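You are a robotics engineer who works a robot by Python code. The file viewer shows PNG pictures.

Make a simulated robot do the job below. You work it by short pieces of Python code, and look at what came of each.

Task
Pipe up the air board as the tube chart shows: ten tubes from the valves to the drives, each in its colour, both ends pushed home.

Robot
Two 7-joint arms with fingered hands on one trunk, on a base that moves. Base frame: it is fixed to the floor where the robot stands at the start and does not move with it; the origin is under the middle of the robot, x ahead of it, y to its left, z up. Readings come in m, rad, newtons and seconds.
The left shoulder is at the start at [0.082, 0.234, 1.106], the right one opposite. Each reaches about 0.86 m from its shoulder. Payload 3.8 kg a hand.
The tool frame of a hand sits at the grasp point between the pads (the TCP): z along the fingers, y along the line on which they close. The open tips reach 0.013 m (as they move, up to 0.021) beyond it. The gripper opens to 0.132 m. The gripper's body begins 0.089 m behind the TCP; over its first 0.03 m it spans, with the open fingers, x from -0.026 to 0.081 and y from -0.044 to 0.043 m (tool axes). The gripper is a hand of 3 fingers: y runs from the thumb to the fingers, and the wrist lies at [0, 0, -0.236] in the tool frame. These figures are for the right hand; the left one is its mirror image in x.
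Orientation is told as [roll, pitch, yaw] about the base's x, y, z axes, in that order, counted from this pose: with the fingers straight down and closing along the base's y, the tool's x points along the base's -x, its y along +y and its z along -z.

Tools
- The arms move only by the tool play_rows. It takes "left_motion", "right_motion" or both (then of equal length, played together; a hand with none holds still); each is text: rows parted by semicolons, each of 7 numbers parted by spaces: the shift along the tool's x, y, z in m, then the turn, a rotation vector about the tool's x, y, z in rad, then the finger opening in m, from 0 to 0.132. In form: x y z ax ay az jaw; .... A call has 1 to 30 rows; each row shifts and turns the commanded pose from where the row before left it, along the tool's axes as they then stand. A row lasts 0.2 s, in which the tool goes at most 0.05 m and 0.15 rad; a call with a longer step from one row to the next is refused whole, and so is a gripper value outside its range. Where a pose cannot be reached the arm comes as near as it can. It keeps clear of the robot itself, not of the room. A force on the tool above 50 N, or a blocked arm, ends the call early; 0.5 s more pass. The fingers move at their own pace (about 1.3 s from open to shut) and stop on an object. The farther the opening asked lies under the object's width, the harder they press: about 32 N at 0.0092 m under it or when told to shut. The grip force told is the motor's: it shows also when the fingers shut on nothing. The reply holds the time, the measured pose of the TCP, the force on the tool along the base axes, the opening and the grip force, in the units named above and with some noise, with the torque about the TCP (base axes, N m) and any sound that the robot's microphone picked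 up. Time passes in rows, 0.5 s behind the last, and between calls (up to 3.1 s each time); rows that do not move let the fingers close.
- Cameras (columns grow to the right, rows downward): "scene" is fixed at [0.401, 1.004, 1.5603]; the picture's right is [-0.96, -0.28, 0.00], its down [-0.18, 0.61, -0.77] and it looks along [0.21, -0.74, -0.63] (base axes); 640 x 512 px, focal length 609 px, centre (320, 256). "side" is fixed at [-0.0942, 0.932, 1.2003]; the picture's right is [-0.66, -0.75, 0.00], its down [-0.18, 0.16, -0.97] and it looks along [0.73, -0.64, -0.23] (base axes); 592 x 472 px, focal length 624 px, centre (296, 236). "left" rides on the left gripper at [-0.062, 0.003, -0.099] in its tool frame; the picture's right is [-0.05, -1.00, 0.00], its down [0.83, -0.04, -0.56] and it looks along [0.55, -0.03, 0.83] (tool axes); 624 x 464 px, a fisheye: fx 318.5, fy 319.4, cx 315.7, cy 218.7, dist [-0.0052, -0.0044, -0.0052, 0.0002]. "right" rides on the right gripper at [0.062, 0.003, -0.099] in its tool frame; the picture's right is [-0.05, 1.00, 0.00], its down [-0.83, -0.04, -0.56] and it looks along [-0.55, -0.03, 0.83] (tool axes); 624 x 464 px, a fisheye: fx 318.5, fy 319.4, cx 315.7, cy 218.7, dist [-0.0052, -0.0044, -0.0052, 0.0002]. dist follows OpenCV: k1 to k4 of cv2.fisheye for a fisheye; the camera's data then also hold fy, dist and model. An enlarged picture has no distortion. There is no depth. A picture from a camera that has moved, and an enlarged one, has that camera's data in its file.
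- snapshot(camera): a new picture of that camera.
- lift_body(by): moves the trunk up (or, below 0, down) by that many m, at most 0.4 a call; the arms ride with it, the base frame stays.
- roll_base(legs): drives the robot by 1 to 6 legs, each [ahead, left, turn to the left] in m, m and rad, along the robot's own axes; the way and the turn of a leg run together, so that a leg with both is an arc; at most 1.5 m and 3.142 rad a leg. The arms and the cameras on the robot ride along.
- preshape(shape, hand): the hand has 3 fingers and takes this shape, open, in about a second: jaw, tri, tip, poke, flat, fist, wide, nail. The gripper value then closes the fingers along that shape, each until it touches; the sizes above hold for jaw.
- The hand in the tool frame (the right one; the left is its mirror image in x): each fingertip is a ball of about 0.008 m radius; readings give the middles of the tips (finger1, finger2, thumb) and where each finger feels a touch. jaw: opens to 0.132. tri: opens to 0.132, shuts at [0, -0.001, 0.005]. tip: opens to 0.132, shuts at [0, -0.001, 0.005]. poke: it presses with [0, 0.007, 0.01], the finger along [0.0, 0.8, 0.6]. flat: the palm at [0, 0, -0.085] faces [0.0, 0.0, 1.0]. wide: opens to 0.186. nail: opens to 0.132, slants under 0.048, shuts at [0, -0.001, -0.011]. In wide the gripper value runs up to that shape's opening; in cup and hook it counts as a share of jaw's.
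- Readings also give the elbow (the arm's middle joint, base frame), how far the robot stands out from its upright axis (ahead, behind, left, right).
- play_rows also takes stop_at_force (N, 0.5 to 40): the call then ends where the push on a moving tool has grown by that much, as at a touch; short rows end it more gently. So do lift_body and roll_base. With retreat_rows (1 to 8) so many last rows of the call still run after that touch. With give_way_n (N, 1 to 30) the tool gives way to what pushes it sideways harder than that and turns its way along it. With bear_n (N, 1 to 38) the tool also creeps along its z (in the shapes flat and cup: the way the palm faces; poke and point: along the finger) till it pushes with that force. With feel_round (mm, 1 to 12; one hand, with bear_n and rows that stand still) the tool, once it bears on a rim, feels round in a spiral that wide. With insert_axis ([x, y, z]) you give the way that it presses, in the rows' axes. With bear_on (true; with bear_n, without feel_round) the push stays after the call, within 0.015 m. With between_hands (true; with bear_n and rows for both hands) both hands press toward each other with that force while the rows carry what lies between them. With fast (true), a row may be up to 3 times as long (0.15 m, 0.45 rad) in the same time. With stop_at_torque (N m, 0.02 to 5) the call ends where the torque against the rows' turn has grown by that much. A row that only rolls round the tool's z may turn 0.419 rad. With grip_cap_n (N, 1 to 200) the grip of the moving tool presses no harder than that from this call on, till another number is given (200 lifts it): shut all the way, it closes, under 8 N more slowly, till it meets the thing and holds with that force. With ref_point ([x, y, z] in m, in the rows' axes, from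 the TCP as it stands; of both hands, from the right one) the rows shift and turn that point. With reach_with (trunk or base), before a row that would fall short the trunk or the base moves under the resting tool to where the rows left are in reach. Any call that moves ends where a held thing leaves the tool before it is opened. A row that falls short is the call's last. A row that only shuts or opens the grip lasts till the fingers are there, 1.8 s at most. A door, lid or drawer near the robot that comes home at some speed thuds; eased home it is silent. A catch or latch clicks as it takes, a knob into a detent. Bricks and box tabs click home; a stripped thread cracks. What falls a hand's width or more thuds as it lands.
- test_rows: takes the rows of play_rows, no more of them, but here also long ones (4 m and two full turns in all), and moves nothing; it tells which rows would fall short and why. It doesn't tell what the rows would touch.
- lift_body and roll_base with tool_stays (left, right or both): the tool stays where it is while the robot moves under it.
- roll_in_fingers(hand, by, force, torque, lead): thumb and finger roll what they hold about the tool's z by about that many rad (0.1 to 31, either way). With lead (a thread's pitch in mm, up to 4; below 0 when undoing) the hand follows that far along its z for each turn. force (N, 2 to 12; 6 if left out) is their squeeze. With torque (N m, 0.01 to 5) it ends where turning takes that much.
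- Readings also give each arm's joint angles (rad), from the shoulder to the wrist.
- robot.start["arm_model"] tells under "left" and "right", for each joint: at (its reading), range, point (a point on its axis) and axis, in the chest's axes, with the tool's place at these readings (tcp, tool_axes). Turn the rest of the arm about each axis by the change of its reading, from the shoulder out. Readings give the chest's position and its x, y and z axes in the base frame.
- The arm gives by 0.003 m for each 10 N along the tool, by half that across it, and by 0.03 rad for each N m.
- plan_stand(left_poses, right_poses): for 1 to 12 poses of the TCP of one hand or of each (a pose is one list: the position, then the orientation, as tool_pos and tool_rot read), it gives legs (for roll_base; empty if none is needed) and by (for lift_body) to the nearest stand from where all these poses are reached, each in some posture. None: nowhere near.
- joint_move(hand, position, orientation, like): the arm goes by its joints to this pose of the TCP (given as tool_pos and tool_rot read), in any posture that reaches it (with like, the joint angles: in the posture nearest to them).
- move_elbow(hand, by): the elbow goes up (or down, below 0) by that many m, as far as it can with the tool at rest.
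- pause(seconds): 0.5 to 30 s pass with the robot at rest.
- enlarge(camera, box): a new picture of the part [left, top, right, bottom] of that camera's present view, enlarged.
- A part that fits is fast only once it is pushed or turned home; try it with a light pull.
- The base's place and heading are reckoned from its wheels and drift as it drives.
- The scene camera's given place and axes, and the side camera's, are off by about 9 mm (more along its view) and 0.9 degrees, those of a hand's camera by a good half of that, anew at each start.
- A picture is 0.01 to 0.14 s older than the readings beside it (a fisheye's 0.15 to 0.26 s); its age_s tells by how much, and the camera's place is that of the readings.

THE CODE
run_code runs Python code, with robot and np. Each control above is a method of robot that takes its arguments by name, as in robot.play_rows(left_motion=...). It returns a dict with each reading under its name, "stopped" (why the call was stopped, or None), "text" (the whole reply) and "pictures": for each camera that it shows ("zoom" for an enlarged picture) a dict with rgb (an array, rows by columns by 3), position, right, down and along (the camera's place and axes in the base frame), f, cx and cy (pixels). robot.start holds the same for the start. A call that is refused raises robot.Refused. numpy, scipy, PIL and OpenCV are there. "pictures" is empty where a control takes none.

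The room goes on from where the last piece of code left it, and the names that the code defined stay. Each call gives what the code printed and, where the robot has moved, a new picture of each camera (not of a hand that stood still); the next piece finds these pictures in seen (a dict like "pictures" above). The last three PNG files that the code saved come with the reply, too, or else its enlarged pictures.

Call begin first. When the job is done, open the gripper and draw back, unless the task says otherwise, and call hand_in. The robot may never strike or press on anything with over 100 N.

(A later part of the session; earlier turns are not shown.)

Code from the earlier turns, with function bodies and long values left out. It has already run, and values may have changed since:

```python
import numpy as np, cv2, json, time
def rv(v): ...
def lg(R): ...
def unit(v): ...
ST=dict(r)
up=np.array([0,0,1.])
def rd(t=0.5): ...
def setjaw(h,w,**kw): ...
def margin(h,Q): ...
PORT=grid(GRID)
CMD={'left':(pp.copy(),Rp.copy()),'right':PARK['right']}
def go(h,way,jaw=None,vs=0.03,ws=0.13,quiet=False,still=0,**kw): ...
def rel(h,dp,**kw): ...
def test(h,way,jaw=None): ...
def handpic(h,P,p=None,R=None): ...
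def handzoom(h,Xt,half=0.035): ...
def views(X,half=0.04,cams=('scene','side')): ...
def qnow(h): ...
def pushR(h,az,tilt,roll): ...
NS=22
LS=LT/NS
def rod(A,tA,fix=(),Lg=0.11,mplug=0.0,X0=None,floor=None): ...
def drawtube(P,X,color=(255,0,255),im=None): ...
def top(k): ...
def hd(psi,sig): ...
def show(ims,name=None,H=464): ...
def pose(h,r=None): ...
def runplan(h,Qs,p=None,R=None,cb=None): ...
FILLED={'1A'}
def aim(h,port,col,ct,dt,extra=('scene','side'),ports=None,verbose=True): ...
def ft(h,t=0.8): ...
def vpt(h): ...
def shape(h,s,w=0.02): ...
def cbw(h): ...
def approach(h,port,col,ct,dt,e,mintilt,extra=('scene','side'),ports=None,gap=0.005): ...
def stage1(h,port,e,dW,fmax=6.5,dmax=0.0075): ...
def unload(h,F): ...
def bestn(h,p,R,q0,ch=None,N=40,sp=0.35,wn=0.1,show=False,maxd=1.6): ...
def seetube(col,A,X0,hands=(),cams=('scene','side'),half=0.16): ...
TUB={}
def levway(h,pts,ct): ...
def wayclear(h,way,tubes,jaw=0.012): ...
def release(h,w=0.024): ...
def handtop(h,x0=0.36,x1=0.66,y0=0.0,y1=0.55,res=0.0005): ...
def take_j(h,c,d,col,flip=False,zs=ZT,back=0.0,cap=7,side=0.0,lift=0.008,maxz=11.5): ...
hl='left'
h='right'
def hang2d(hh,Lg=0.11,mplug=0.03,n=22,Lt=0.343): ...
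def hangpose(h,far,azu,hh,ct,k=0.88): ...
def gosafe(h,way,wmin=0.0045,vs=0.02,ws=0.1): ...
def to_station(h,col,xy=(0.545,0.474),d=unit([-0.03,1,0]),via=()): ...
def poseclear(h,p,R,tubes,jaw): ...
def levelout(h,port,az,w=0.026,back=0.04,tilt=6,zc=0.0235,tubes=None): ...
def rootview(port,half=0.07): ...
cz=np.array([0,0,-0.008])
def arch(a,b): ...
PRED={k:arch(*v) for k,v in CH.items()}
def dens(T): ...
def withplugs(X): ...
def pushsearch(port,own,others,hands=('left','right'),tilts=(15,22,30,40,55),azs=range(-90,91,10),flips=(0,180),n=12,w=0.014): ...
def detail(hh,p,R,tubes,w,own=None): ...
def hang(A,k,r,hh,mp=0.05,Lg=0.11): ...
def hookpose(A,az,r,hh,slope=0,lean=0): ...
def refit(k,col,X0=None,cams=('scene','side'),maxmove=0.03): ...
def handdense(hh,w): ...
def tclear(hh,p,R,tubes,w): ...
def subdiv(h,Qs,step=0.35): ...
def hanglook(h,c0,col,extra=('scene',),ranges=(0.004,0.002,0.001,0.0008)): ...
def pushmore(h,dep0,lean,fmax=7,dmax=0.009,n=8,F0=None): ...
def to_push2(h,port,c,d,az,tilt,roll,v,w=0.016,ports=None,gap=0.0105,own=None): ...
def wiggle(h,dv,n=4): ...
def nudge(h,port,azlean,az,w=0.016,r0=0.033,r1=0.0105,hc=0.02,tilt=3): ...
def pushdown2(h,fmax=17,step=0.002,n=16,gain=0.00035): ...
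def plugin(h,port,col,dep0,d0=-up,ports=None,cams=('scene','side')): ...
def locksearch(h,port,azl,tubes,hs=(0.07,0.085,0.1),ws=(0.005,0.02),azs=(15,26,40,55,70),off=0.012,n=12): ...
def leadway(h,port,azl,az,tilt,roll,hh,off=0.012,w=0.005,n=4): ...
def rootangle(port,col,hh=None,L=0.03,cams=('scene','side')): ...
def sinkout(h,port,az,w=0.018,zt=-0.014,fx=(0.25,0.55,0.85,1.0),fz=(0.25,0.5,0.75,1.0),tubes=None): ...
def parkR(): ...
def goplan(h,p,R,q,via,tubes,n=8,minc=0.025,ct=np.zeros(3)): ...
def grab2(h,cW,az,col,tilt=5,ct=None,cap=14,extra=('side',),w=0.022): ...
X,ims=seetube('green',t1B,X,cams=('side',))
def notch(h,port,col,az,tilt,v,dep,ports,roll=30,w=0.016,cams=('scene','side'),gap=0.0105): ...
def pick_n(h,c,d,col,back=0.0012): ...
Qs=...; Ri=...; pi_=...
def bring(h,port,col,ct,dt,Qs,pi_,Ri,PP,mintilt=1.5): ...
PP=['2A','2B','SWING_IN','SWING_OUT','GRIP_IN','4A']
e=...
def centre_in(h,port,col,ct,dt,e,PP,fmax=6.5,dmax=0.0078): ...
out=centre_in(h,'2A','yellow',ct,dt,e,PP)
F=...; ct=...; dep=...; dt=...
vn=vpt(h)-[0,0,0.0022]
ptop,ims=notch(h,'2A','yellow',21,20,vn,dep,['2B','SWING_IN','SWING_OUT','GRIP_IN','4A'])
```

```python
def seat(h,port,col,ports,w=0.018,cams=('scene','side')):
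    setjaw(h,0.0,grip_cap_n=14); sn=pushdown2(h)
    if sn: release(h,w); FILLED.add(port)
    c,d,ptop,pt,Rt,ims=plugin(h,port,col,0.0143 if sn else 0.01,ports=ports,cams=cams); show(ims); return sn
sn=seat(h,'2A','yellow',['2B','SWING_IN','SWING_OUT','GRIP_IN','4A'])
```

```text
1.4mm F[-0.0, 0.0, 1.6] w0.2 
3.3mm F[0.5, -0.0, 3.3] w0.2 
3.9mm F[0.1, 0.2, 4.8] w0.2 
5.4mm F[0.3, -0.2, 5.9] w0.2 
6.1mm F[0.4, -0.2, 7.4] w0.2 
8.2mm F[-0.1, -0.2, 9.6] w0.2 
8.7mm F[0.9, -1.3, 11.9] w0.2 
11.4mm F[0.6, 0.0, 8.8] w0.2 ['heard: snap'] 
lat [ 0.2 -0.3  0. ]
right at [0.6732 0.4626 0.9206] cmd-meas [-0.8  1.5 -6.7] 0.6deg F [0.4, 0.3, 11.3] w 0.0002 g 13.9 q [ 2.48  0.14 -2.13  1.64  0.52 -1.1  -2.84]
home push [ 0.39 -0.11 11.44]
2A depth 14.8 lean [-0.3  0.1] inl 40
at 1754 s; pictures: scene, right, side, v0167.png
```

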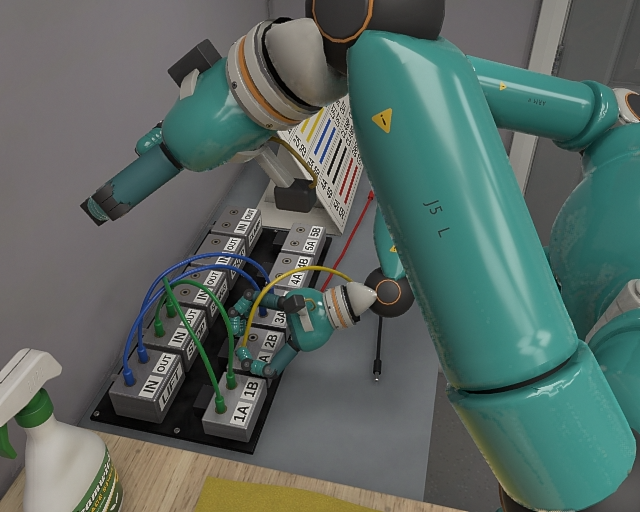

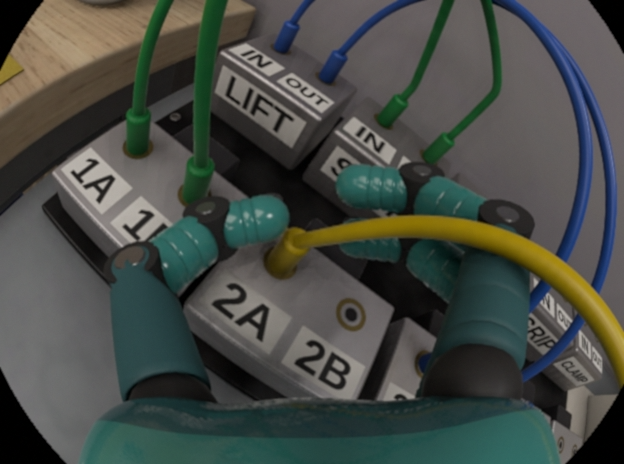

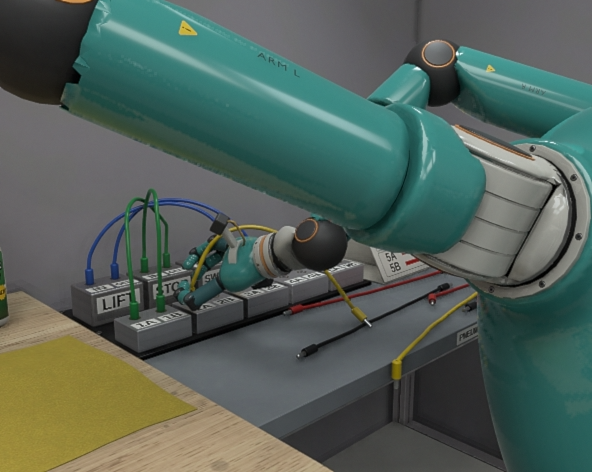

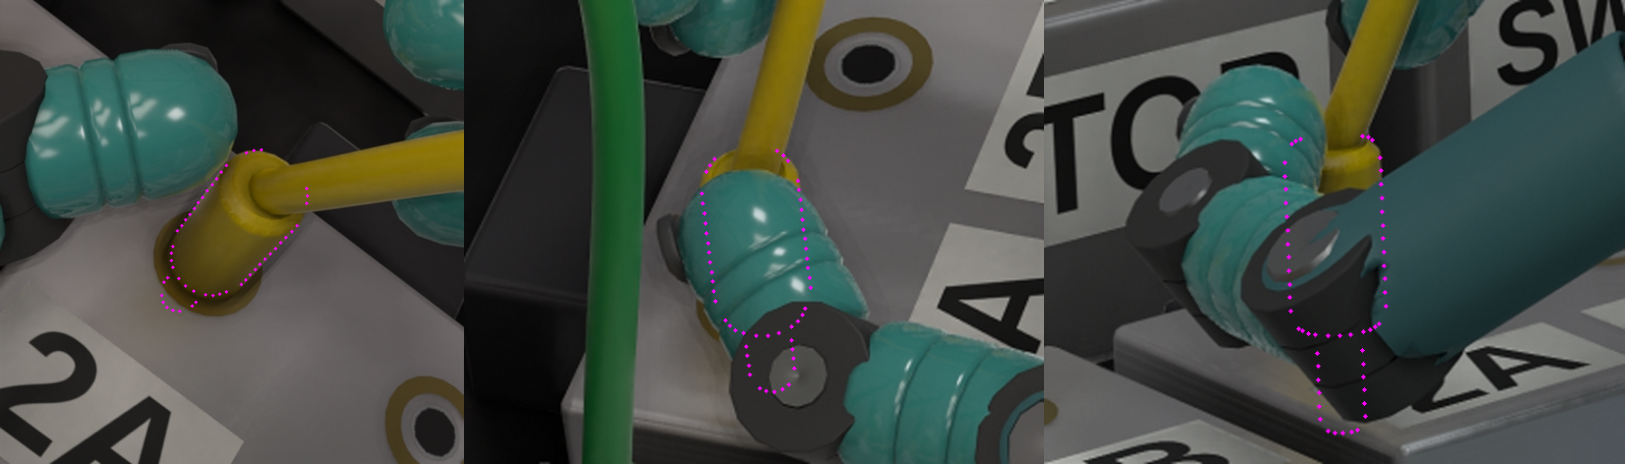

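```python
def leadway(h,port,azl,az,tilt,roll,hh,off=0.010,w=0.006,n=4,cz_=-0.066):
    tp=top(port); p,R=CMD[h]; cp=np.array([0.022*(1 if h=='right' else -1),0.042+0.3*w,cz_]); a=p+R@cp-tp; b=hd(azl,0)*off+[0,0,hh]; R1=pushR(h,az,tilt,roll); wv=lg(R1@R.T); way=[]
    for f in np.linspace(0,1,n+1)[1:]:
        x=unit(unit(a)*(1-f)+unit(b)*f)*(np.linalg.norm(a)*(1-f)+np.linalg.norm(b)*f); Rf=rv(wv*f)@R; way.append((tp+x-Rf@cp,Rf))
    return way
def leadsearch(h,port,azl,azs,n=8):
    res=[]
    for az in azs:
      for tl,rl in ((8,10),(18,22),(29,23),(38,22)):
        for hh in (0.085,0.095,0.11):
            way=leadway(h,port,azl,az,tl,rl,hh); q=bestn(h,*way[-1],qnow(h),N=10)
            if q is None or margin(h,q)<0.08: continue
            m=min(tclear(h,*P,list(TUB.values()),0.006) for P in way); res.append((round(m*1e3,1),az,tl,rl,hh,detail(h,*way[-1],TUB,0.006),round(float(margin(h,q)),2)))
    res.sort(reverse=True)
    for r_ in res[:n]: print(r_)
leadsearch(h,'2A',-122,(15,22,30,36),n=10)
```

```text
(np.float64(9.0), 36, 38, 22, 0.085, 'g_a Tmid 44 | b_a F2kn 44 | b_b F1kn 70 | g_b Ttip 9 | valves Tmid 28', 0.2)
(np.float64(8.6), 36, 38, 22, 0.095, 'g_a Tmid 45 | b_a F2kn 41 | b_b F2kn 65 | g_b Ttip 9 | valves Tmid 38', 0.09)
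(np.float64(0.6), 36, 29, 23, 0.085, 'g_a Tmid 35 | b_a F2kn 45 | b_b F1kn 68 | g_b Ttip 1 | valves Tmid 29', 0.28)
(np.float64(-0.3), 36, 29, 23, 0.095, 'g_a Tmid 35 | b_a F1kn 41 | b_b F1kn 64 | g_b Ttip 1 | valves Tmid 39', 0.29)
(np.float64(-1.2), 36, 29, 23, 0.11, 'g_a Tmid 36 | b_a F2kn 35 | b_b F2kn 59 | g_b Ttip 3 | valves Tmid 54', 0.24)
(np.float64(-3.8), 30, 29, 23, 0.085, 'g_a Tmid 29 | b_a F2kn 45 | b_b F1kn 67 | g_b Ttip 1 | valves Tmid 29', 0.09)
(np.float64(-4.1), 30, 29, 23, 0.095, 'g_a Tmid 30 | b_a F1kn 40 | b_b F1kn 63 | g_b Ttip 2 | valves Tmid 39', 0.17)
(np.float64(-5.0), 30, 29, 23, 0.11, 'g_a Tmid 30 | b_a F1kn 35 | b_b F2kn 59 | g_b Tmid 1 | valves Tmid 54', 0.15)
(np.float64(-5.2), 30, 8, 10, 0.095, 'g_a Tmid 4 | b_a F1kn 39 | b_b F1kn 62 | g_b Tmid 9 | valves box 61', 0.47)
(np.float64(-5.6), 30, 8, 10, 0.11, 'g_a Tmid 5 | b_a F1kn 35 | b_b F1kn 58 | g_b Tmid 9 | valves box 74', 0.47)
at 1754 s; pictures: none, as the robot has not moved
```

```python
def lead(h,port,azl,az,tl,rl,hh,off=0.008):
    setjaw(h,0.006); way=leadway(h,port,azl,az,tl,rl,hh,off=off); tt=test(h,way)
    if 'every row' not in tt: print(tt); return
    for P in way:
        go(h,P,vs=0.008,ws=0.06,quiet=True); F,T=ft(h); print(F)
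        if np.linalg.norm(F)>3: break
    tp=top(port); p,R=pose(h); ax=np.array([tp+[0,0,z] for z in np.linspace(-0.02,0.04,13)])
    pics=views(tp+[0,0,0.015],0.035)+[handpic(h,handzoom(h,R.T@(tp+[0,0,0.015]-p),0.035),p,R)]
    show([drawtube(P,ax) for P in pics])
lead(h,'2A',-122,35,32,22,0.092)
```

```text
[ 0.17 -0.46 -1.33]
[0.   0.12 0.54]
[ 0.17  0.16 -1.12]
[ 0.05 -0.09 -0.49]
at 1762 s; pictures: scene, right, side, v0168.png
```

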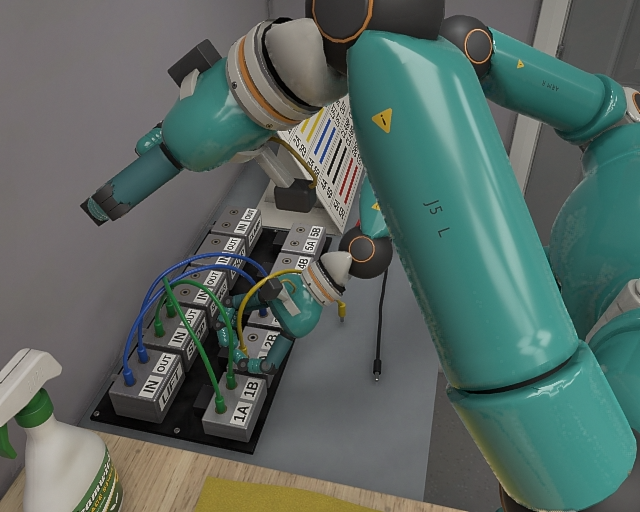

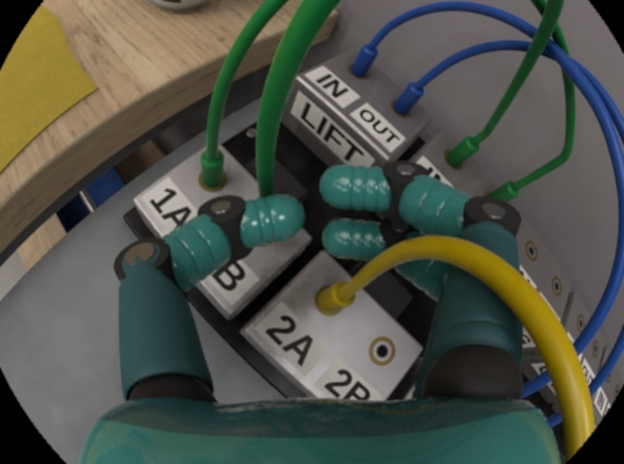

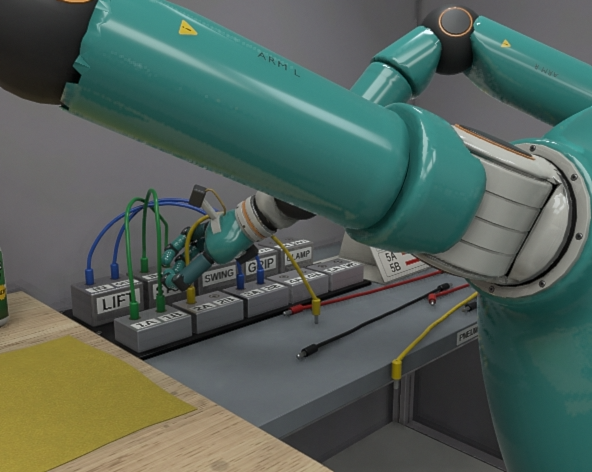

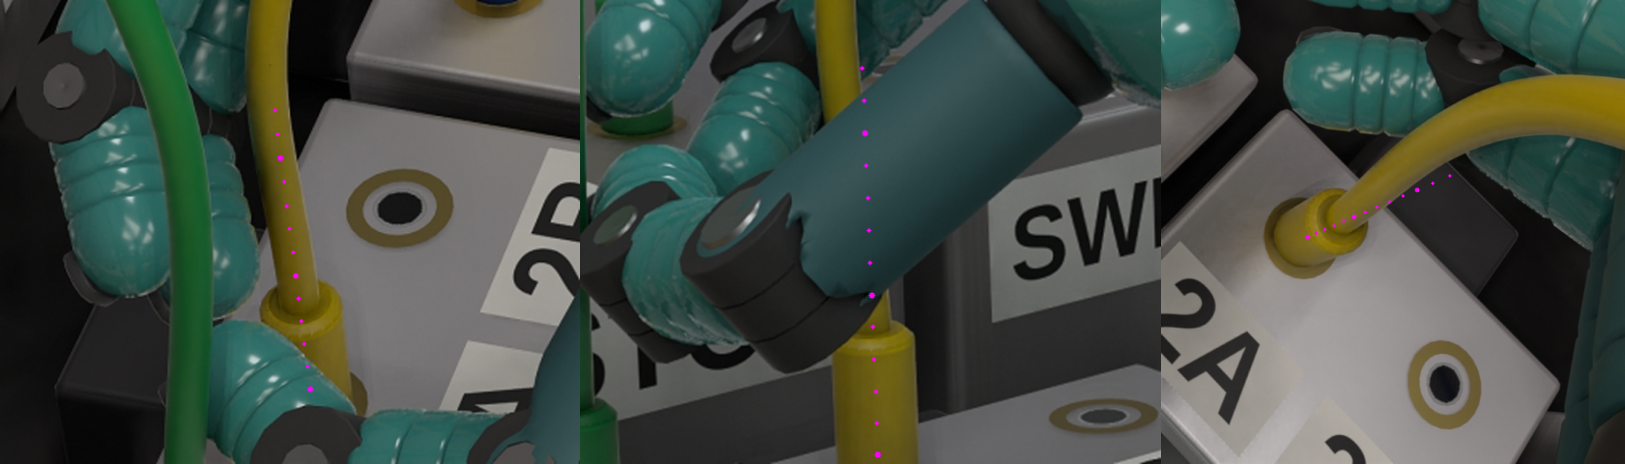

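```python
import inspect
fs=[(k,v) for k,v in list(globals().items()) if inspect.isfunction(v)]
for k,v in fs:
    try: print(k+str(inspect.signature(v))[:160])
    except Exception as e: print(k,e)
```

```text
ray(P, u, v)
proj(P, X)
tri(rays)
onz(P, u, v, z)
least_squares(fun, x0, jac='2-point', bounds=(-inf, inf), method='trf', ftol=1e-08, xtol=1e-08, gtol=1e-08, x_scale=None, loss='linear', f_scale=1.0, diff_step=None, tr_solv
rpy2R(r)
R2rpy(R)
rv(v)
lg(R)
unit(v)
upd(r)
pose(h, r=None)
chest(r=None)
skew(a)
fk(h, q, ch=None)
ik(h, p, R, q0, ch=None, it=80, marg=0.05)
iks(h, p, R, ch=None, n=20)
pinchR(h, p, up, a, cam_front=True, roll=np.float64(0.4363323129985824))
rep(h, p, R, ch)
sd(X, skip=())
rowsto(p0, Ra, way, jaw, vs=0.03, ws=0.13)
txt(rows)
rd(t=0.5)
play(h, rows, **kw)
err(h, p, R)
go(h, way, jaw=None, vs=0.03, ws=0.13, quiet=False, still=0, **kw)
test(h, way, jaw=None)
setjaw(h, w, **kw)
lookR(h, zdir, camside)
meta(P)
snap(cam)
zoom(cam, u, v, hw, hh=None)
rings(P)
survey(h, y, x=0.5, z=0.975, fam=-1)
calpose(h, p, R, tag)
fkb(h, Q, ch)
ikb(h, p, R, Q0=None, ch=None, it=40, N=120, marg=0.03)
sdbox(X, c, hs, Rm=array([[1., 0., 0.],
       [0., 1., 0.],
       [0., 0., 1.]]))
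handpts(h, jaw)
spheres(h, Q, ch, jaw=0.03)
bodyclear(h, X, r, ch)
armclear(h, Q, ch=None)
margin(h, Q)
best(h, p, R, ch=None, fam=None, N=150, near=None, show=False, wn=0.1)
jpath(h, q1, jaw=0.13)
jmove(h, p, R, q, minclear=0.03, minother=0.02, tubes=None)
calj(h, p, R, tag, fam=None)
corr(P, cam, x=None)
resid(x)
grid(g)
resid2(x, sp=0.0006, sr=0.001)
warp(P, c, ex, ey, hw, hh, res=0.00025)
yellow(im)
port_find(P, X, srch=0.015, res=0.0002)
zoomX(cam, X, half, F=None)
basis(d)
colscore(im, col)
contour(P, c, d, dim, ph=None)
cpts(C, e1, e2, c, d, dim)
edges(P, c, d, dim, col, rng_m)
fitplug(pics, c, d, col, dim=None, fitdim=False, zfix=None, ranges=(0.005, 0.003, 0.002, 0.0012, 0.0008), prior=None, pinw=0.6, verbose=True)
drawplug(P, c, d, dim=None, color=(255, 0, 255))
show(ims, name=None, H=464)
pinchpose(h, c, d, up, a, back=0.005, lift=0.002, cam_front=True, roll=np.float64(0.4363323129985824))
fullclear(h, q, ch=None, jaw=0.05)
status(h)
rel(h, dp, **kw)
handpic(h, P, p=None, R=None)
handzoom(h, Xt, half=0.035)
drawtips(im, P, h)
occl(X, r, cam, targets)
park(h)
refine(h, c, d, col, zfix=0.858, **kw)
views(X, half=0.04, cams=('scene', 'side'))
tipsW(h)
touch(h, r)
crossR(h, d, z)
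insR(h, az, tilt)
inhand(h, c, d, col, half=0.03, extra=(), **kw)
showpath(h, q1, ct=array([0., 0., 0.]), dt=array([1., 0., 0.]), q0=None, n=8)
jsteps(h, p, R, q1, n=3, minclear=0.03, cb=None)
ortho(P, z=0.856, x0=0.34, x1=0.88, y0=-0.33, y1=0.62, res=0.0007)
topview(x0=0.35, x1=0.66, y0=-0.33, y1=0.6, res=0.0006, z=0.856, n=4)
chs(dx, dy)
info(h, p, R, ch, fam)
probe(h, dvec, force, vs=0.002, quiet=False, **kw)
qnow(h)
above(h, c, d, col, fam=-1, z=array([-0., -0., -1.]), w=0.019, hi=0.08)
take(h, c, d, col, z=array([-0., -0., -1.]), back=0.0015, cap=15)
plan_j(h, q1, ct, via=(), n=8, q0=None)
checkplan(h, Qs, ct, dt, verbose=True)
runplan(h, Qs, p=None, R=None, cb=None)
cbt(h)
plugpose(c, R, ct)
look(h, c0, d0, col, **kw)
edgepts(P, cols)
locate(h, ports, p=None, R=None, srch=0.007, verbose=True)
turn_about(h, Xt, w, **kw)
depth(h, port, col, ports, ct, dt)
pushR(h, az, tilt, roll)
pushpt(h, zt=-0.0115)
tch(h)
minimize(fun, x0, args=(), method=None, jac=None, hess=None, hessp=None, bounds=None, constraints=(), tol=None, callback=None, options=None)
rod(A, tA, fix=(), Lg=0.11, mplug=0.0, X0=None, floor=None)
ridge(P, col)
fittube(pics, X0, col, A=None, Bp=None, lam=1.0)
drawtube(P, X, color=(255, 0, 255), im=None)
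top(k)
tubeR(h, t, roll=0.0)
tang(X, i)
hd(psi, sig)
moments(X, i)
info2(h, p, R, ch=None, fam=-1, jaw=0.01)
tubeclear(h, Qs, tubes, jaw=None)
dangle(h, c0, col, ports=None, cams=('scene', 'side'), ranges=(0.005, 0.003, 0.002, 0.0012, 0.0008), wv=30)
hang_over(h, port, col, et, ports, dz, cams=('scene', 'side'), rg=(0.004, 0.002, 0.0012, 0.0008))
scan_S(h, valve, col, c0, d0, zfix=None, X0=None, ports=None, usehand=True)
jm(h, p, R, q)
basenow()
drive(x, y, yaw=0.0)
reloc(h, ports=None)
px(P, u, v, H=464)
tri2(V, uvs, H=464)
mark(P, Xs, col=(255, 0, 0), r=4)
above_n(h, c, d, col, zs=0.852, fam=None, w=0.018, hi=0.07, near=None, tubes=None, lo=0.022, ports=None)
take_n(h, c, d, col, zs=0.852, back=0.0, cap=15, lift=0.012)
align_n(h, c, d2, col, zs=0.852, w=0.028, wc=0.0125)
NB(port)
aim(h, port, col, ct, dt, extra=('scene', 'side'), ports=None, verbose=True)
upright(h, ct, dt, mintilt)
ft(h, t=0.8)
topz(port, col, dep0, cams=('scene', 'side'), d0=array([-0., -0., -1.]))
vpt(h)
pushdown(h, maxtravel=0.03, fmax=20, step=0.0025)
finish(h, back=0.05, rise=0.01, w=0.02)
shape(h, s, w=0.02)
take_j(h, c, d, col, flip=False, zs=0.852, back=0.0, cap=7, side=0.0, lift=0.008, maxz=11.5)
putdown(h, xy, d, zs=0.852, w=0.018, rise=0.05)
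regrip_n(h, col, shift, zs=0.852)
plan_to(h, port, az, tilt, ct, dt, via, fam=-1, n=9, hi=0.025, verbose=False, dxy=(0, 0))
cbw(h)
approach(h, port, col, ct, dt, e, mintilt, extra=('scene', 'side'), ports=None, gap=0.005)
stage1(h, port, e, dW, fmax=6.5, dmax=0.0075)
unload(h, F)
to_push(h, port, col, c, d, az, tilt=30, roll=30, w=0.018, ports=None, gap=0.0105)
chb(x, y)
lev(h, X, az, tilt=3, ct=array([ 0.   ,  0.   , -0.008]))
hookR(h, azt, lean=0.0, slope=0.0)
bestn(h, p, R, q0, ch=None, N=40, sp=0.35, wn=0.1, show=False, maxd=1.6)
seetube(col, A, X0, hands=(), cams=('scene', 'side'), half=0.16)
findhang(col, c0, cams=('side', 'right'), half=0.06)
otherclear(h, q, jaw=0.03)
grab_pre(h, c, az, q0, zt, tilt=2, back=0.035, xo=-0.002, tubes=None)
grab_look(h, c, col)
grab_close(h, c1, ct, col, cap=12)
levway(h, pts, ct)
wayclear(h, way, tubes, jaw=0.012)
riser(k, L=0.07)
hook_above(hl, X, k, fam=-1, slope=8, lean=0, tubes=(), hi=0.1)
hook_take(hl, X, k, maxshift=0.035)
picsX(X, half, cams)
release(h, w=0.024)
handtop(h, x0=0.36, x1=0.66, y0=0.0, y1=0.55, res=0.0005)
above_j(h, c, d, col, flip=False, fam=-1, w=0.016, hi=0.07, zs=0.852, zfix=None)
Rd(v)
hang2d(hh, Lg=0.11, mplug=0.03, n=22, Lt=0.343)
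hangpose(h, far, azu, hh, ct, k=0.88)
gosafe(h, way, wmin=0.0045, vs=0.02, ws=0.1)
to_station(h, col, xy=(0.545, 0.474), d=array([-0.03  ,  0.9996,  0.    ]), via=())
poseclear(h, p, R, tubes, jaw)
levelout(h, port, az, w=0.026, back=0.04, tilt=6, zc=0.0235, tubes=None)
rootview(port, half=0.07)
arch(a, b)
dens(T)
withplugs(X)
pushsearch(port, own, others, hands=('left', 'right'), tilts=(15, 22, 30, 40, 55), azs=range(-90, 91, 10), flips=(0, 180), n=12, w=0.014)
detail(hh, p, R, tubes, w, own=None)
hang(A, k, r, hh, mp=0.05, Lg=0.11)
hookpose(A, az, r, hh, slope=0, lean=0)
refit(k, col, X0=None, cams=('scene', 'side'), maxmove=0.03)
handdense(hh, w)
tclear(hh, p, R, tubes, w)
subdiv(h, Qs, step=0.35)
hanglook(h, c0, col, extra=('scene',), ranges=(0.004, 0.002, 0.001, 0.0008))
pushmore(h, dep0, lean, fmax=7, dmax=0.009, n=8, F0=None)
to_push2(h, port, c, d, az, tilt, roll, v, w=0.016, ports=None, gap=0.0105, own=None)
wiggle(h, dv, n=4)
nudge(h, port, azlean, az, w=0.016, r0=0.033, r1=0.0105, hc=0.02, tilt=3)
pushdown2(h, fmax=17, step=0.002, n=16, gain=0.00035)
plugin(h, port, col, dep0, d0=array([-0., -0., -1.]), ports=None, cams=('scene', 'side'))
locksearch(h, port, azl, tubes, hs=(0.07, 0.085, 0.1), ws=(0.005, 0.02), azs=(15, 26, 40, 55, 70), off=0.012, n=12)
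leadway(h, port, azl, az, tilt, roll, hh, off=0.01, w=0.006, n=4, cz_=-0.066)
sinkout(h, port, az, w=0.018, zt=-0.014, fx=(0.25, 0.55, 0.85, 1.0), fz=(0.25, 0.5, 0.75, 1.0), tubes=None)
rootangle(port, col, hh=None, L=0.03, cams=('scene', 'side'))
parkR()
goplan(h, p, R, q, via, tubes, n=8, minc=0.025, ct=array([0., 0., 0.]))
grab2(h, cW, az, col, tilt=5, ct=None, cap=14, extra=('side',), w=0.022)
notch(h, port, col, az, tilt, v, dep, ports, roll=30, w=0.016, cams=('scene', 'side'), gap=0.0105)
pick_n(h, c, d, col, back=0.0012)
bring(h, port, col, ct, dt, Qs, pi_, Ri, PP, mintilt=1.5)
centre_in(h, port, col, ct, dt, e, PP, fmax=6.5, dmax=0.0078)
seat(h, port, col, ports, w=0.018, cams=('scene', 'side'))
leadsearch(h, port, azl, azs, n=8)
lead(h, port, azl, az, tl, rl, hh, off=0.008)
at 1762 s; pictures: none, as the robot has not moved
```

```python
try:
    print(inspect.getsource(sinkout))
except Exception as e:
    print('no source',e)
print(PORT)
print(FILLED, TUB.keys(), PRED.keys())
print(h,hl, pose(h)[0], pose(hl)[0])
V=views(PORT['2A']+[0,0,0.07],half=0.12)
print(type(V))
show(V,'a.png')
```

```text
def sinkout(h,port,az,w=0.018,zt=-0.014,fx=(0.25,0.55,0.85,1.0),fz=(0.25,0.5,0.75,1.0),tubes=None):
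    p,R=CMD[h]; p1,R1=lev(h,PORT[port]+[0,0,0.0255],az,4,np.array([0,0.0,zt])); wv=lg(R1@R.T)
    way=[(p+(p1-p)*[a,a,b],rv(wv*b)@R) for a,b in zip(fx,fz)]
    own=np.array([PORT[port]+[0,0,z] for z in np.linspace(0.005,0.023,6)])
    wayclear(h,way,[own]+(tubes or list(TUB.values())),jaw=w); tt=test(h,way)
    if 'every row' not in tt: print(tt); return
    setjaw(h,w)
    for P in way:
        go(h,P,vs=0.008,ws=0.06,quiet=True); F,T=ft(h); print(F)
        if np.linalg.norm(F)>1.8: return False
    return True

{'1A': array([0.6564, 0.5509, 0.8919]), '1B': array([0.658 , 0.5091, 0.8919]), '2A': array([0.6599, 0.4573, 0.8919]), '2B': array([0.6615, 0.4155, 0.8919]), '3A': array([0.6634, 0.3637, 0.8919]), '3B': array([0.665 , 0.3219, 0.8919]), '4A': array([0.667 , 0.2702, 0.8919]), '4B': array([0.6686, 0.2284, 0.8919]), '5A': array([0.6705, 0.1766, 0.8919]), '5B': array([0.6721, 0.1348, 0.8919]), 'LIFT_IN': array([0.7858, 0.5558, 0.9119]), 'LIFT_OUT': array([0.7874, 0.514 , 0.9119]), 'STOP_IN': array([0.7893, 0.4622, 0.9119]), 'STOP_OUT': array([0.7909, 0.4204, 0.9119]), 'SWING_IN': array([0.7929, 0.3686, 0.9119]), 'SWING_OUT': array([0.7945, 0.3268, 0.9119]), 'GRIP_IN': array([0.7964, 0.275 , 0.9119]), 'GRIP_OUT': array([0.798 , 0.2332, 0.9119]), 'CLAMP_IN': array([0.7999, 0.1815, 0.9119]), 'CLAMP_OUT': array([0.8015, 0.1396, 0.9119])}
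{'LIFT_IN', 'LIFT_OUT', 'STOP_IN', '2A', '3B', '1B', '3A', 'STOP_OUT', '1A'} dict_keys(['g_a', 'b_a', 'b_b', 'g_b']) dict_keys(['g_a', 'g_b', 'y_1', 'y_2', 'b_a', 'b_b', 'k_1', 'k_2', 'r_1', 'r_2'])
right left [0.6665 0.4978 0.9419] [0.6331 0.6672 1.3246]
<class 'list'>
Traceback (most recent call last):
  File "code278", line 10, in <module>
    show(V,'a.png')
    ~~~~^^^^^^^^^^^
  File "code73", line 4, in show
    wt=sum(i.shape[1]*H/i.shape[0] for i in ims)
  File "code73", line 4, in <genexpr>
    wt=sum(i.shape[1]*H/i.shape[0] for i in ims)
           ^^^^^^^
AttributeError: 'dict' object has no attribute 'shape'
at 1762 s; pictures: 3000_zoom.png, 3001_zoom.png
```

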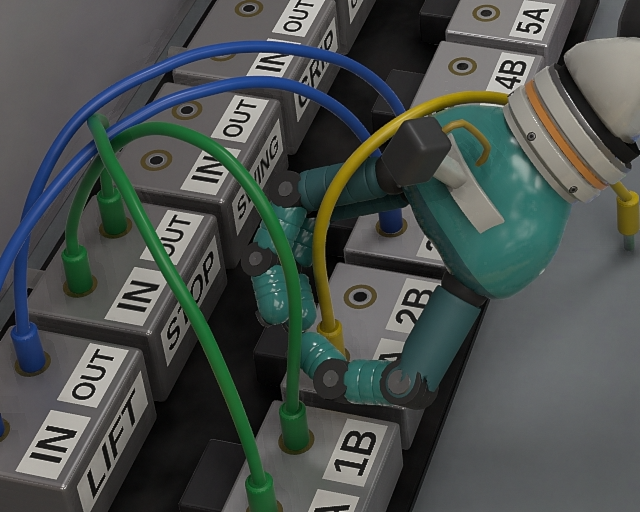

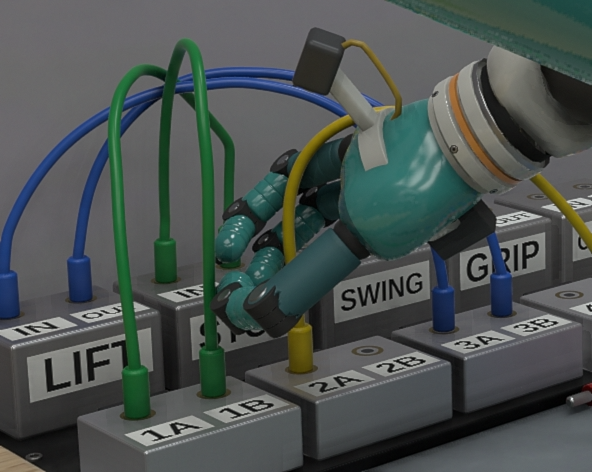

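```python
ok=sinkout(h,'2A',22); print(ok)
show([P['rgb'] for P in views(PORT['2A']+[0,0,0.07],half=0.12)])
```

```text
room 0.028 tubes [ 0.011  0.034  0.036  0.062 -0.001]
room 0.023 tubes [0.002 0.036 0.028 0.06  0.004]
room 0.014 tubes [0.001 0.039 0.02  0.058 0.01 ]
room 0.002 tubes [0.004 0.044 0.019 0.058 0.009]
[-0.07 -0.23 -0.41]
[0.89 0.3  0.46]
[-0.06  0.08 -0.16]
[-0.24  0.12  0.13]
True
at 1770 s; pictures: scene, right, side, v0170.png
```

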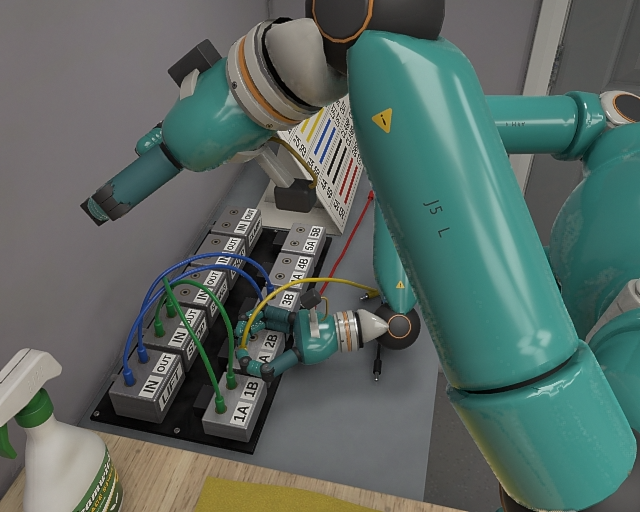

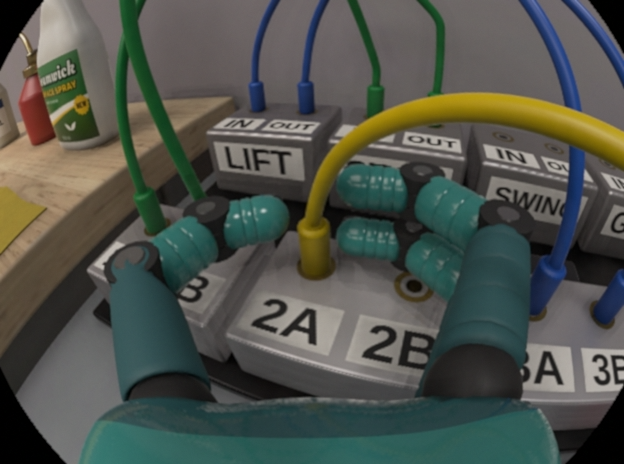

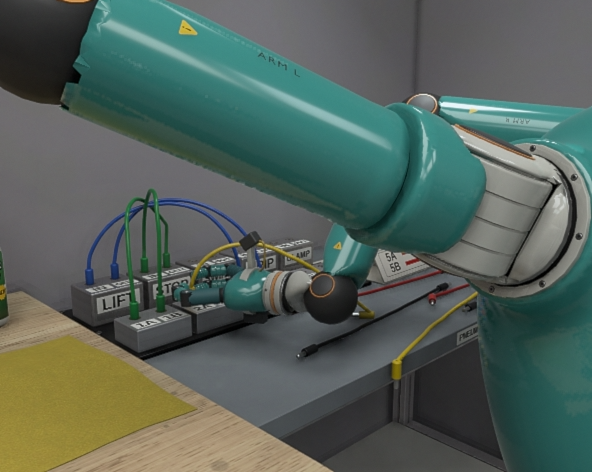

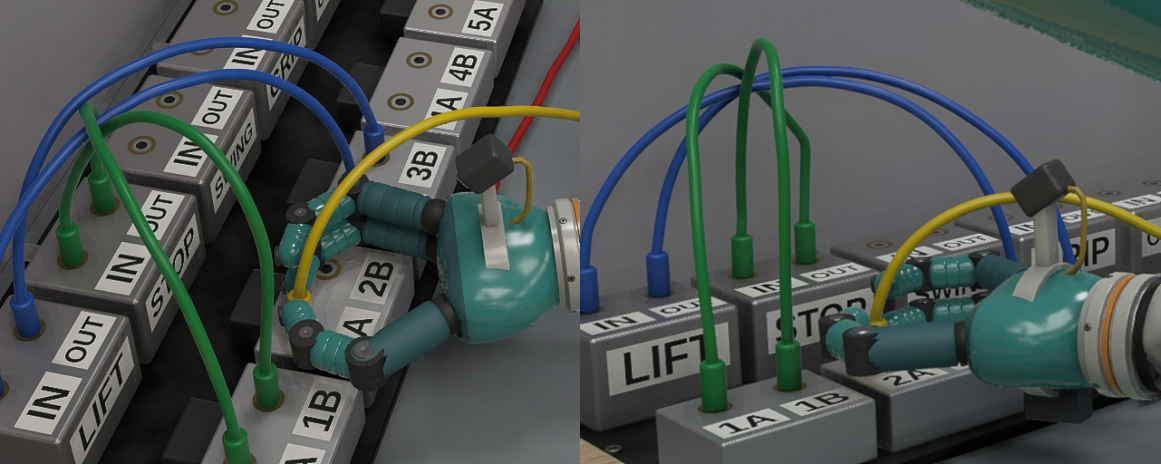

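```python
print(np.round(X[::3],3), NS, LS)
A=top('2A'); X0=rod(A,up,[(NS,np.array([0.545,0.25,0.875]),None)],Lg=0.11,X0=np.array([A+(np.array([0.545,0.25,0.875])-A)*s+[0,0,0.1*np.sin(np.pi*s)] for s in np.linspace(0,1,NS+1)]))
X,ims=seetube('yellow',A,X0,hands=())
print(np.round(X[::2],3)); show(ims)
P=PORT['2A']; az=22
way=levway(h,[(P+[0,0,.026]-.012*hd(az,0),az,4),(P+[0,0,.026]-.032*hd(az,0),az,4),(P+[-.062,.008,.029],az,4),(P+[-.08,.035,.045],az,4),(P+[-.11,.05,.10],az,4)],cz)
wayclear(h,way,[X]+list(TUB.values()),jaw=0.026); print(test(h,way))
```

```text
[[0.658 0.51  0.917]
 [0.659 0.5   0.964]
 [0.663 0.49  1.01 ]
 [0.662 0.463 1.046]
 [0.654 0.42  1.06 ]
 [0.647 0.374 1.053]
 [0.642 0.334 1.03 ]
 [0.638 0.297 1.001]] 22 0.015590909090909093
[[0.66  0.458 0.914]
 [0.655 0.448 0.942]
 [0.645 0.428 0.964]
 [0.632 0.403 0.974]
 [0.616 0.377 0.975]
 [0.599 0.352 0.968]
 [0.583 0.329 0.955]
 [0.57  0.306 0.939]
 [0.563 0.282 0.921]
 [0.567 0.26  0.9  ]
 [0.583 0.242 0.882]
 [0.605 0.228 0.865]]
room 0.002 tubes [0.007 0.043 0.017 0.056 0.008]
room 0.003 tubes [0.009 0.055 0.023 0.057 0.025]
room 0.003 tubes [0.02  0.072 0.031 0.061 0.045]
room 0.011 tubes [0.036 0.083 0.068 0.098 0.063]
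room 0.034 tubes [0.048 0.086 0.1   0.13  0.066]
every row is in reach
at 1776 s; pictures: scene, side, v0171.png
```

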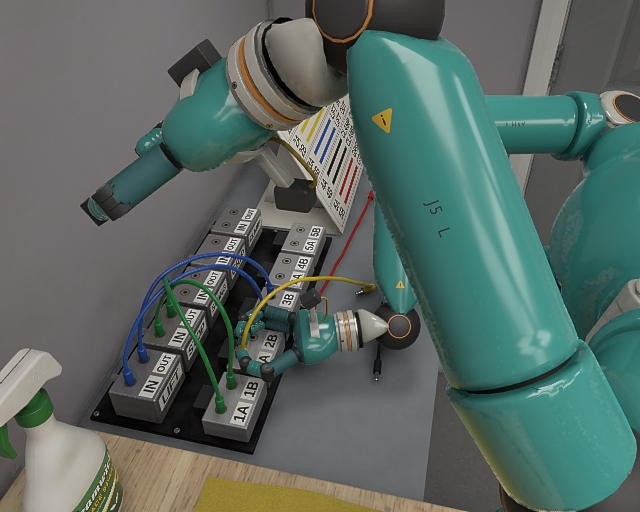

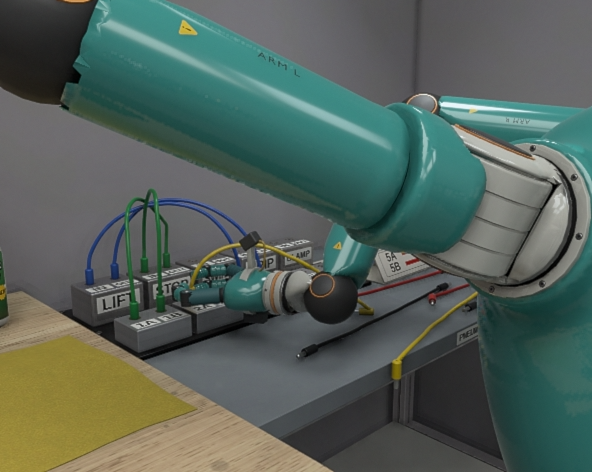

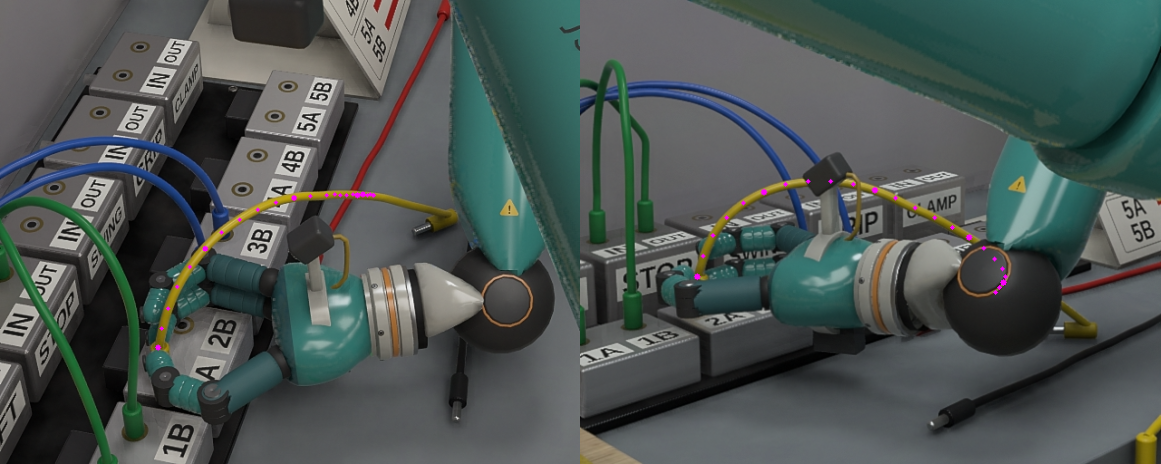

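```python
setjaw(h,0.026)
for Pw in way:
    r=go(h,Pw,vs=0.012,ws=0.1,quiet=True); print(ft(h,0.5)[0])
    if r['stopped']: break
Bp=np.array([0.50,0.225,0.862])
X0=rod(A,up,[(NS,Bp,None)],Lg=0.11,X0=np.array([A+(Bp-A)*s+[0,0,0.1*np.sin(np.pi*s)] for s in np.linspace(0,1,NS+1)]))
X,ims=seetube('yellow',A,X0,hands=())
print(np.round(X[::2],3)); show(ims)
```

```text
[ 0.19  0.16 -0.03]
[-0.46 -0.04 -0.34]
right at [0.6027 0.4666 0.9193] cmd-meas [2.6 1.7 1. ] 0.2deg F [0.2, -0.2, 0.9] w 0.0248 g 0.0 q [ 2.28  0.08 -2.04  1.78  0.2  -1.61 -2.33]
[-0.12  0.05 -0.05]
[ 0.18  0.12 -0.28]
[ 0.47  0.13 -0.32]
[[0.659 0.457 0.916]
 [0.655 0.446 0.944]
 [0.646 0.424 0.964]
 [0.633 0.396 0.971]
 [0.619 0.368 0.97 ]
 [0.602 0.342 0.962]
 [0.585 0.319 0.95 ]
 [0.57  0.296 0.934]
 [0.555 0.274 0.916]
 [0.541 0.254 0.897]
 [0.528 0.233 0.877]
 [0.516 0.212 0.858]]
at 1789 s; pictures: scene, right, side, v0172.png
```

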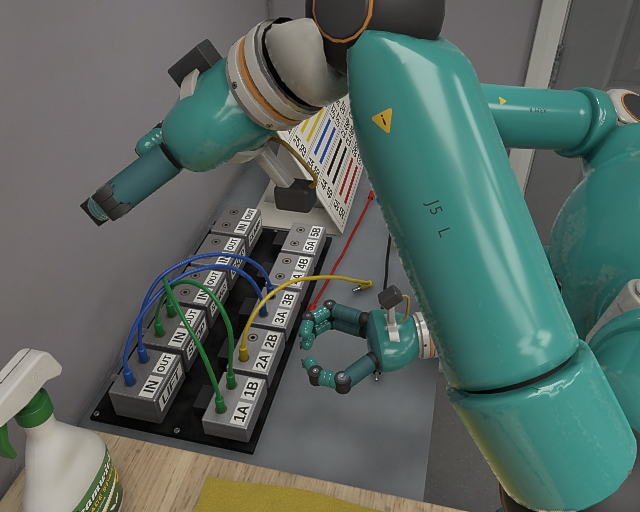

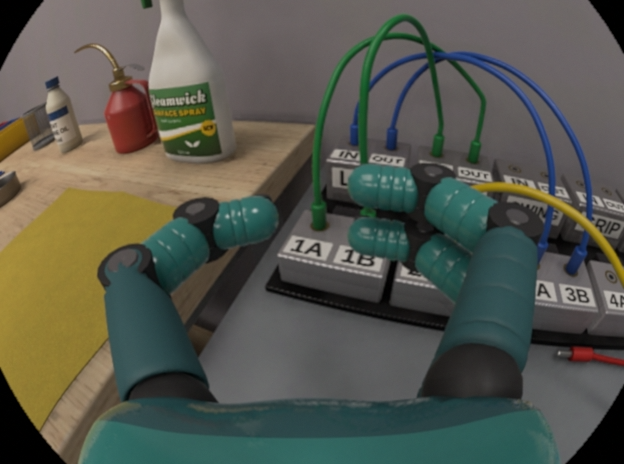

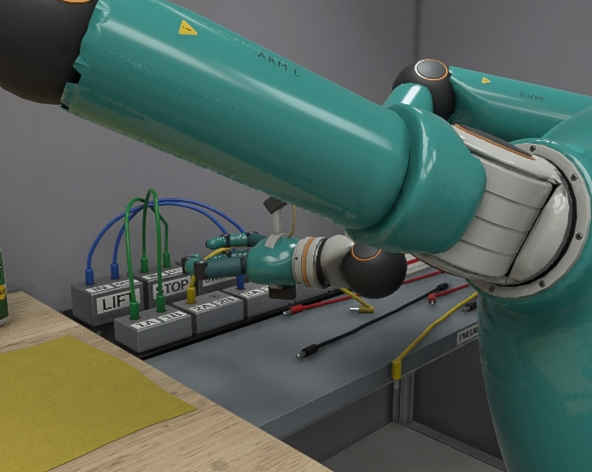

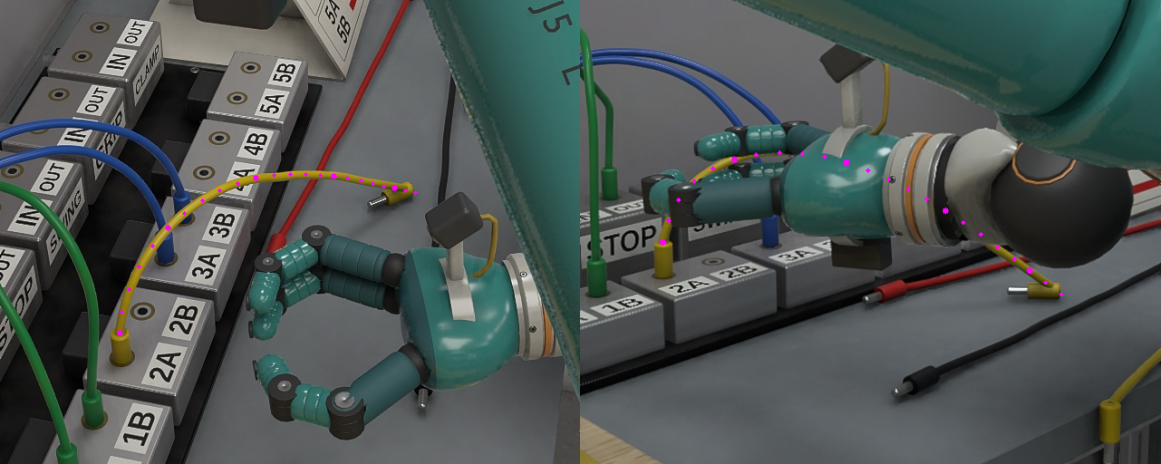

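```python
rel(h,[0.0,-0.01,0.07],quiet=True)
r=parkR()
if r is not None:
    shape(h,'jaw',0.03)
    X,ims=seetube('yellow',A,X,hands=())
    print(np.round(X[::2],3)); show(ims)
    print(pose(h)[0],qnow(h))
```

```text
jmove right 0.102 wall2 0.128 stopped None [2.649, 1.602, -1.669, 2.426, 1.37, -1.545, -0.419] err [-0.9 -0.2  0.1]
[[0.66  0.457 0.916]
 [0.655 0.445 0.944]
 [0.645 0.423 0.964]
 [0.633 0.396 0.972]
 [0.618 0.368 0.971]
 [0.603 0.343 0.962]
 [0.588 0.319 0.948]
 [0.575 0.296 0.933]
 [0.561 0.273 0.915]
 [0.548 0.252 0.896]
 [0.536 0.231 0.877]
 [0.523 0.21  0.859]]
[0.5675 0.0131 1.1056] [ 2.651  1.602 -1.669  2.426  1.37  -1.545 -0.421]
at 1796 s; pictures: scene, right, side, v0173.png
```

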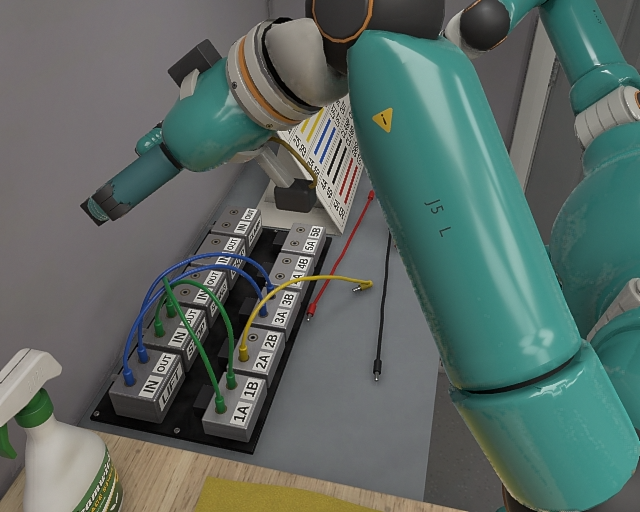

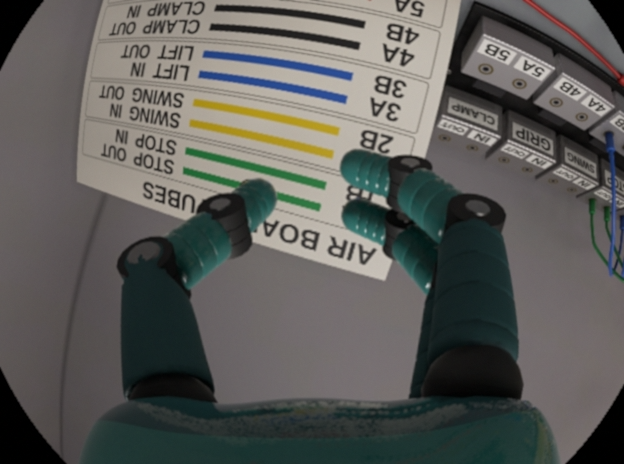

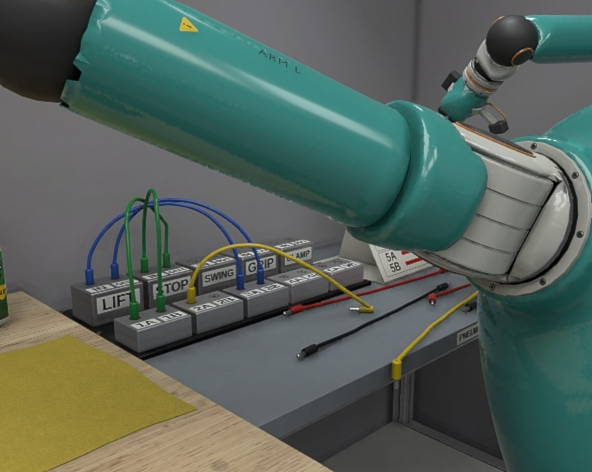

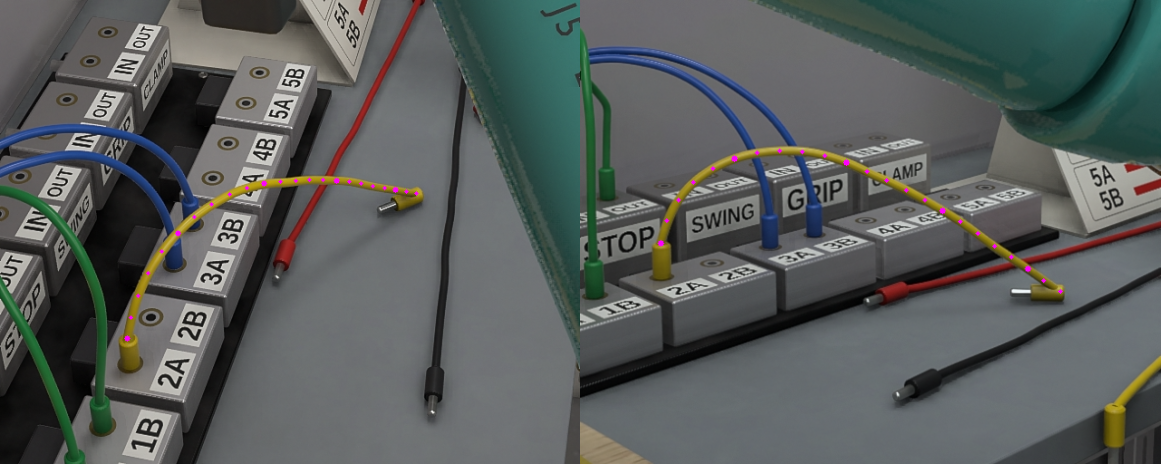

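```python
import linecache
keys=[k for k in linecache.cache if str(k).startswith('code')]
print(len(keys), keys[-5:])
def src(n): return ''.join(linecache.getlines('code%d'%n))
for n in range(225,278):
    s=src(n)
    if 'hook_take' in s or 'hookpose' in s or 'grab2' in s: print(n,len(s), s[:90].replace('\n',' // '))
```

```text
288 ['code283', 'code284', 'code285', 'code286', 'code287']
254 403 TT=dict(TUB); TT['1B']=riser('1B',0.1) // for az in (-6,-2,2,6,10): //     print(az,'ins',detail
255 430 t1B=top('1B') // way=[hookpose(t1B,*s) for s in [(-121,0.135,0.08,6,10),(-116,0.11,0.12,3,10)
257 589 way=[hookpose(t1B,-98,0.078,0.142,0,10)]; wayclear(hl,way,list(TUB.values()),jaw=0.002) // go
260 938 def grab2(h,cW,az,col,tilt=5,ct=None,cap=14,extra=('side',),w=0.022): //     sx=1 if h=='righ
at 1796 s; pictures: none, as the robot has not moved
```

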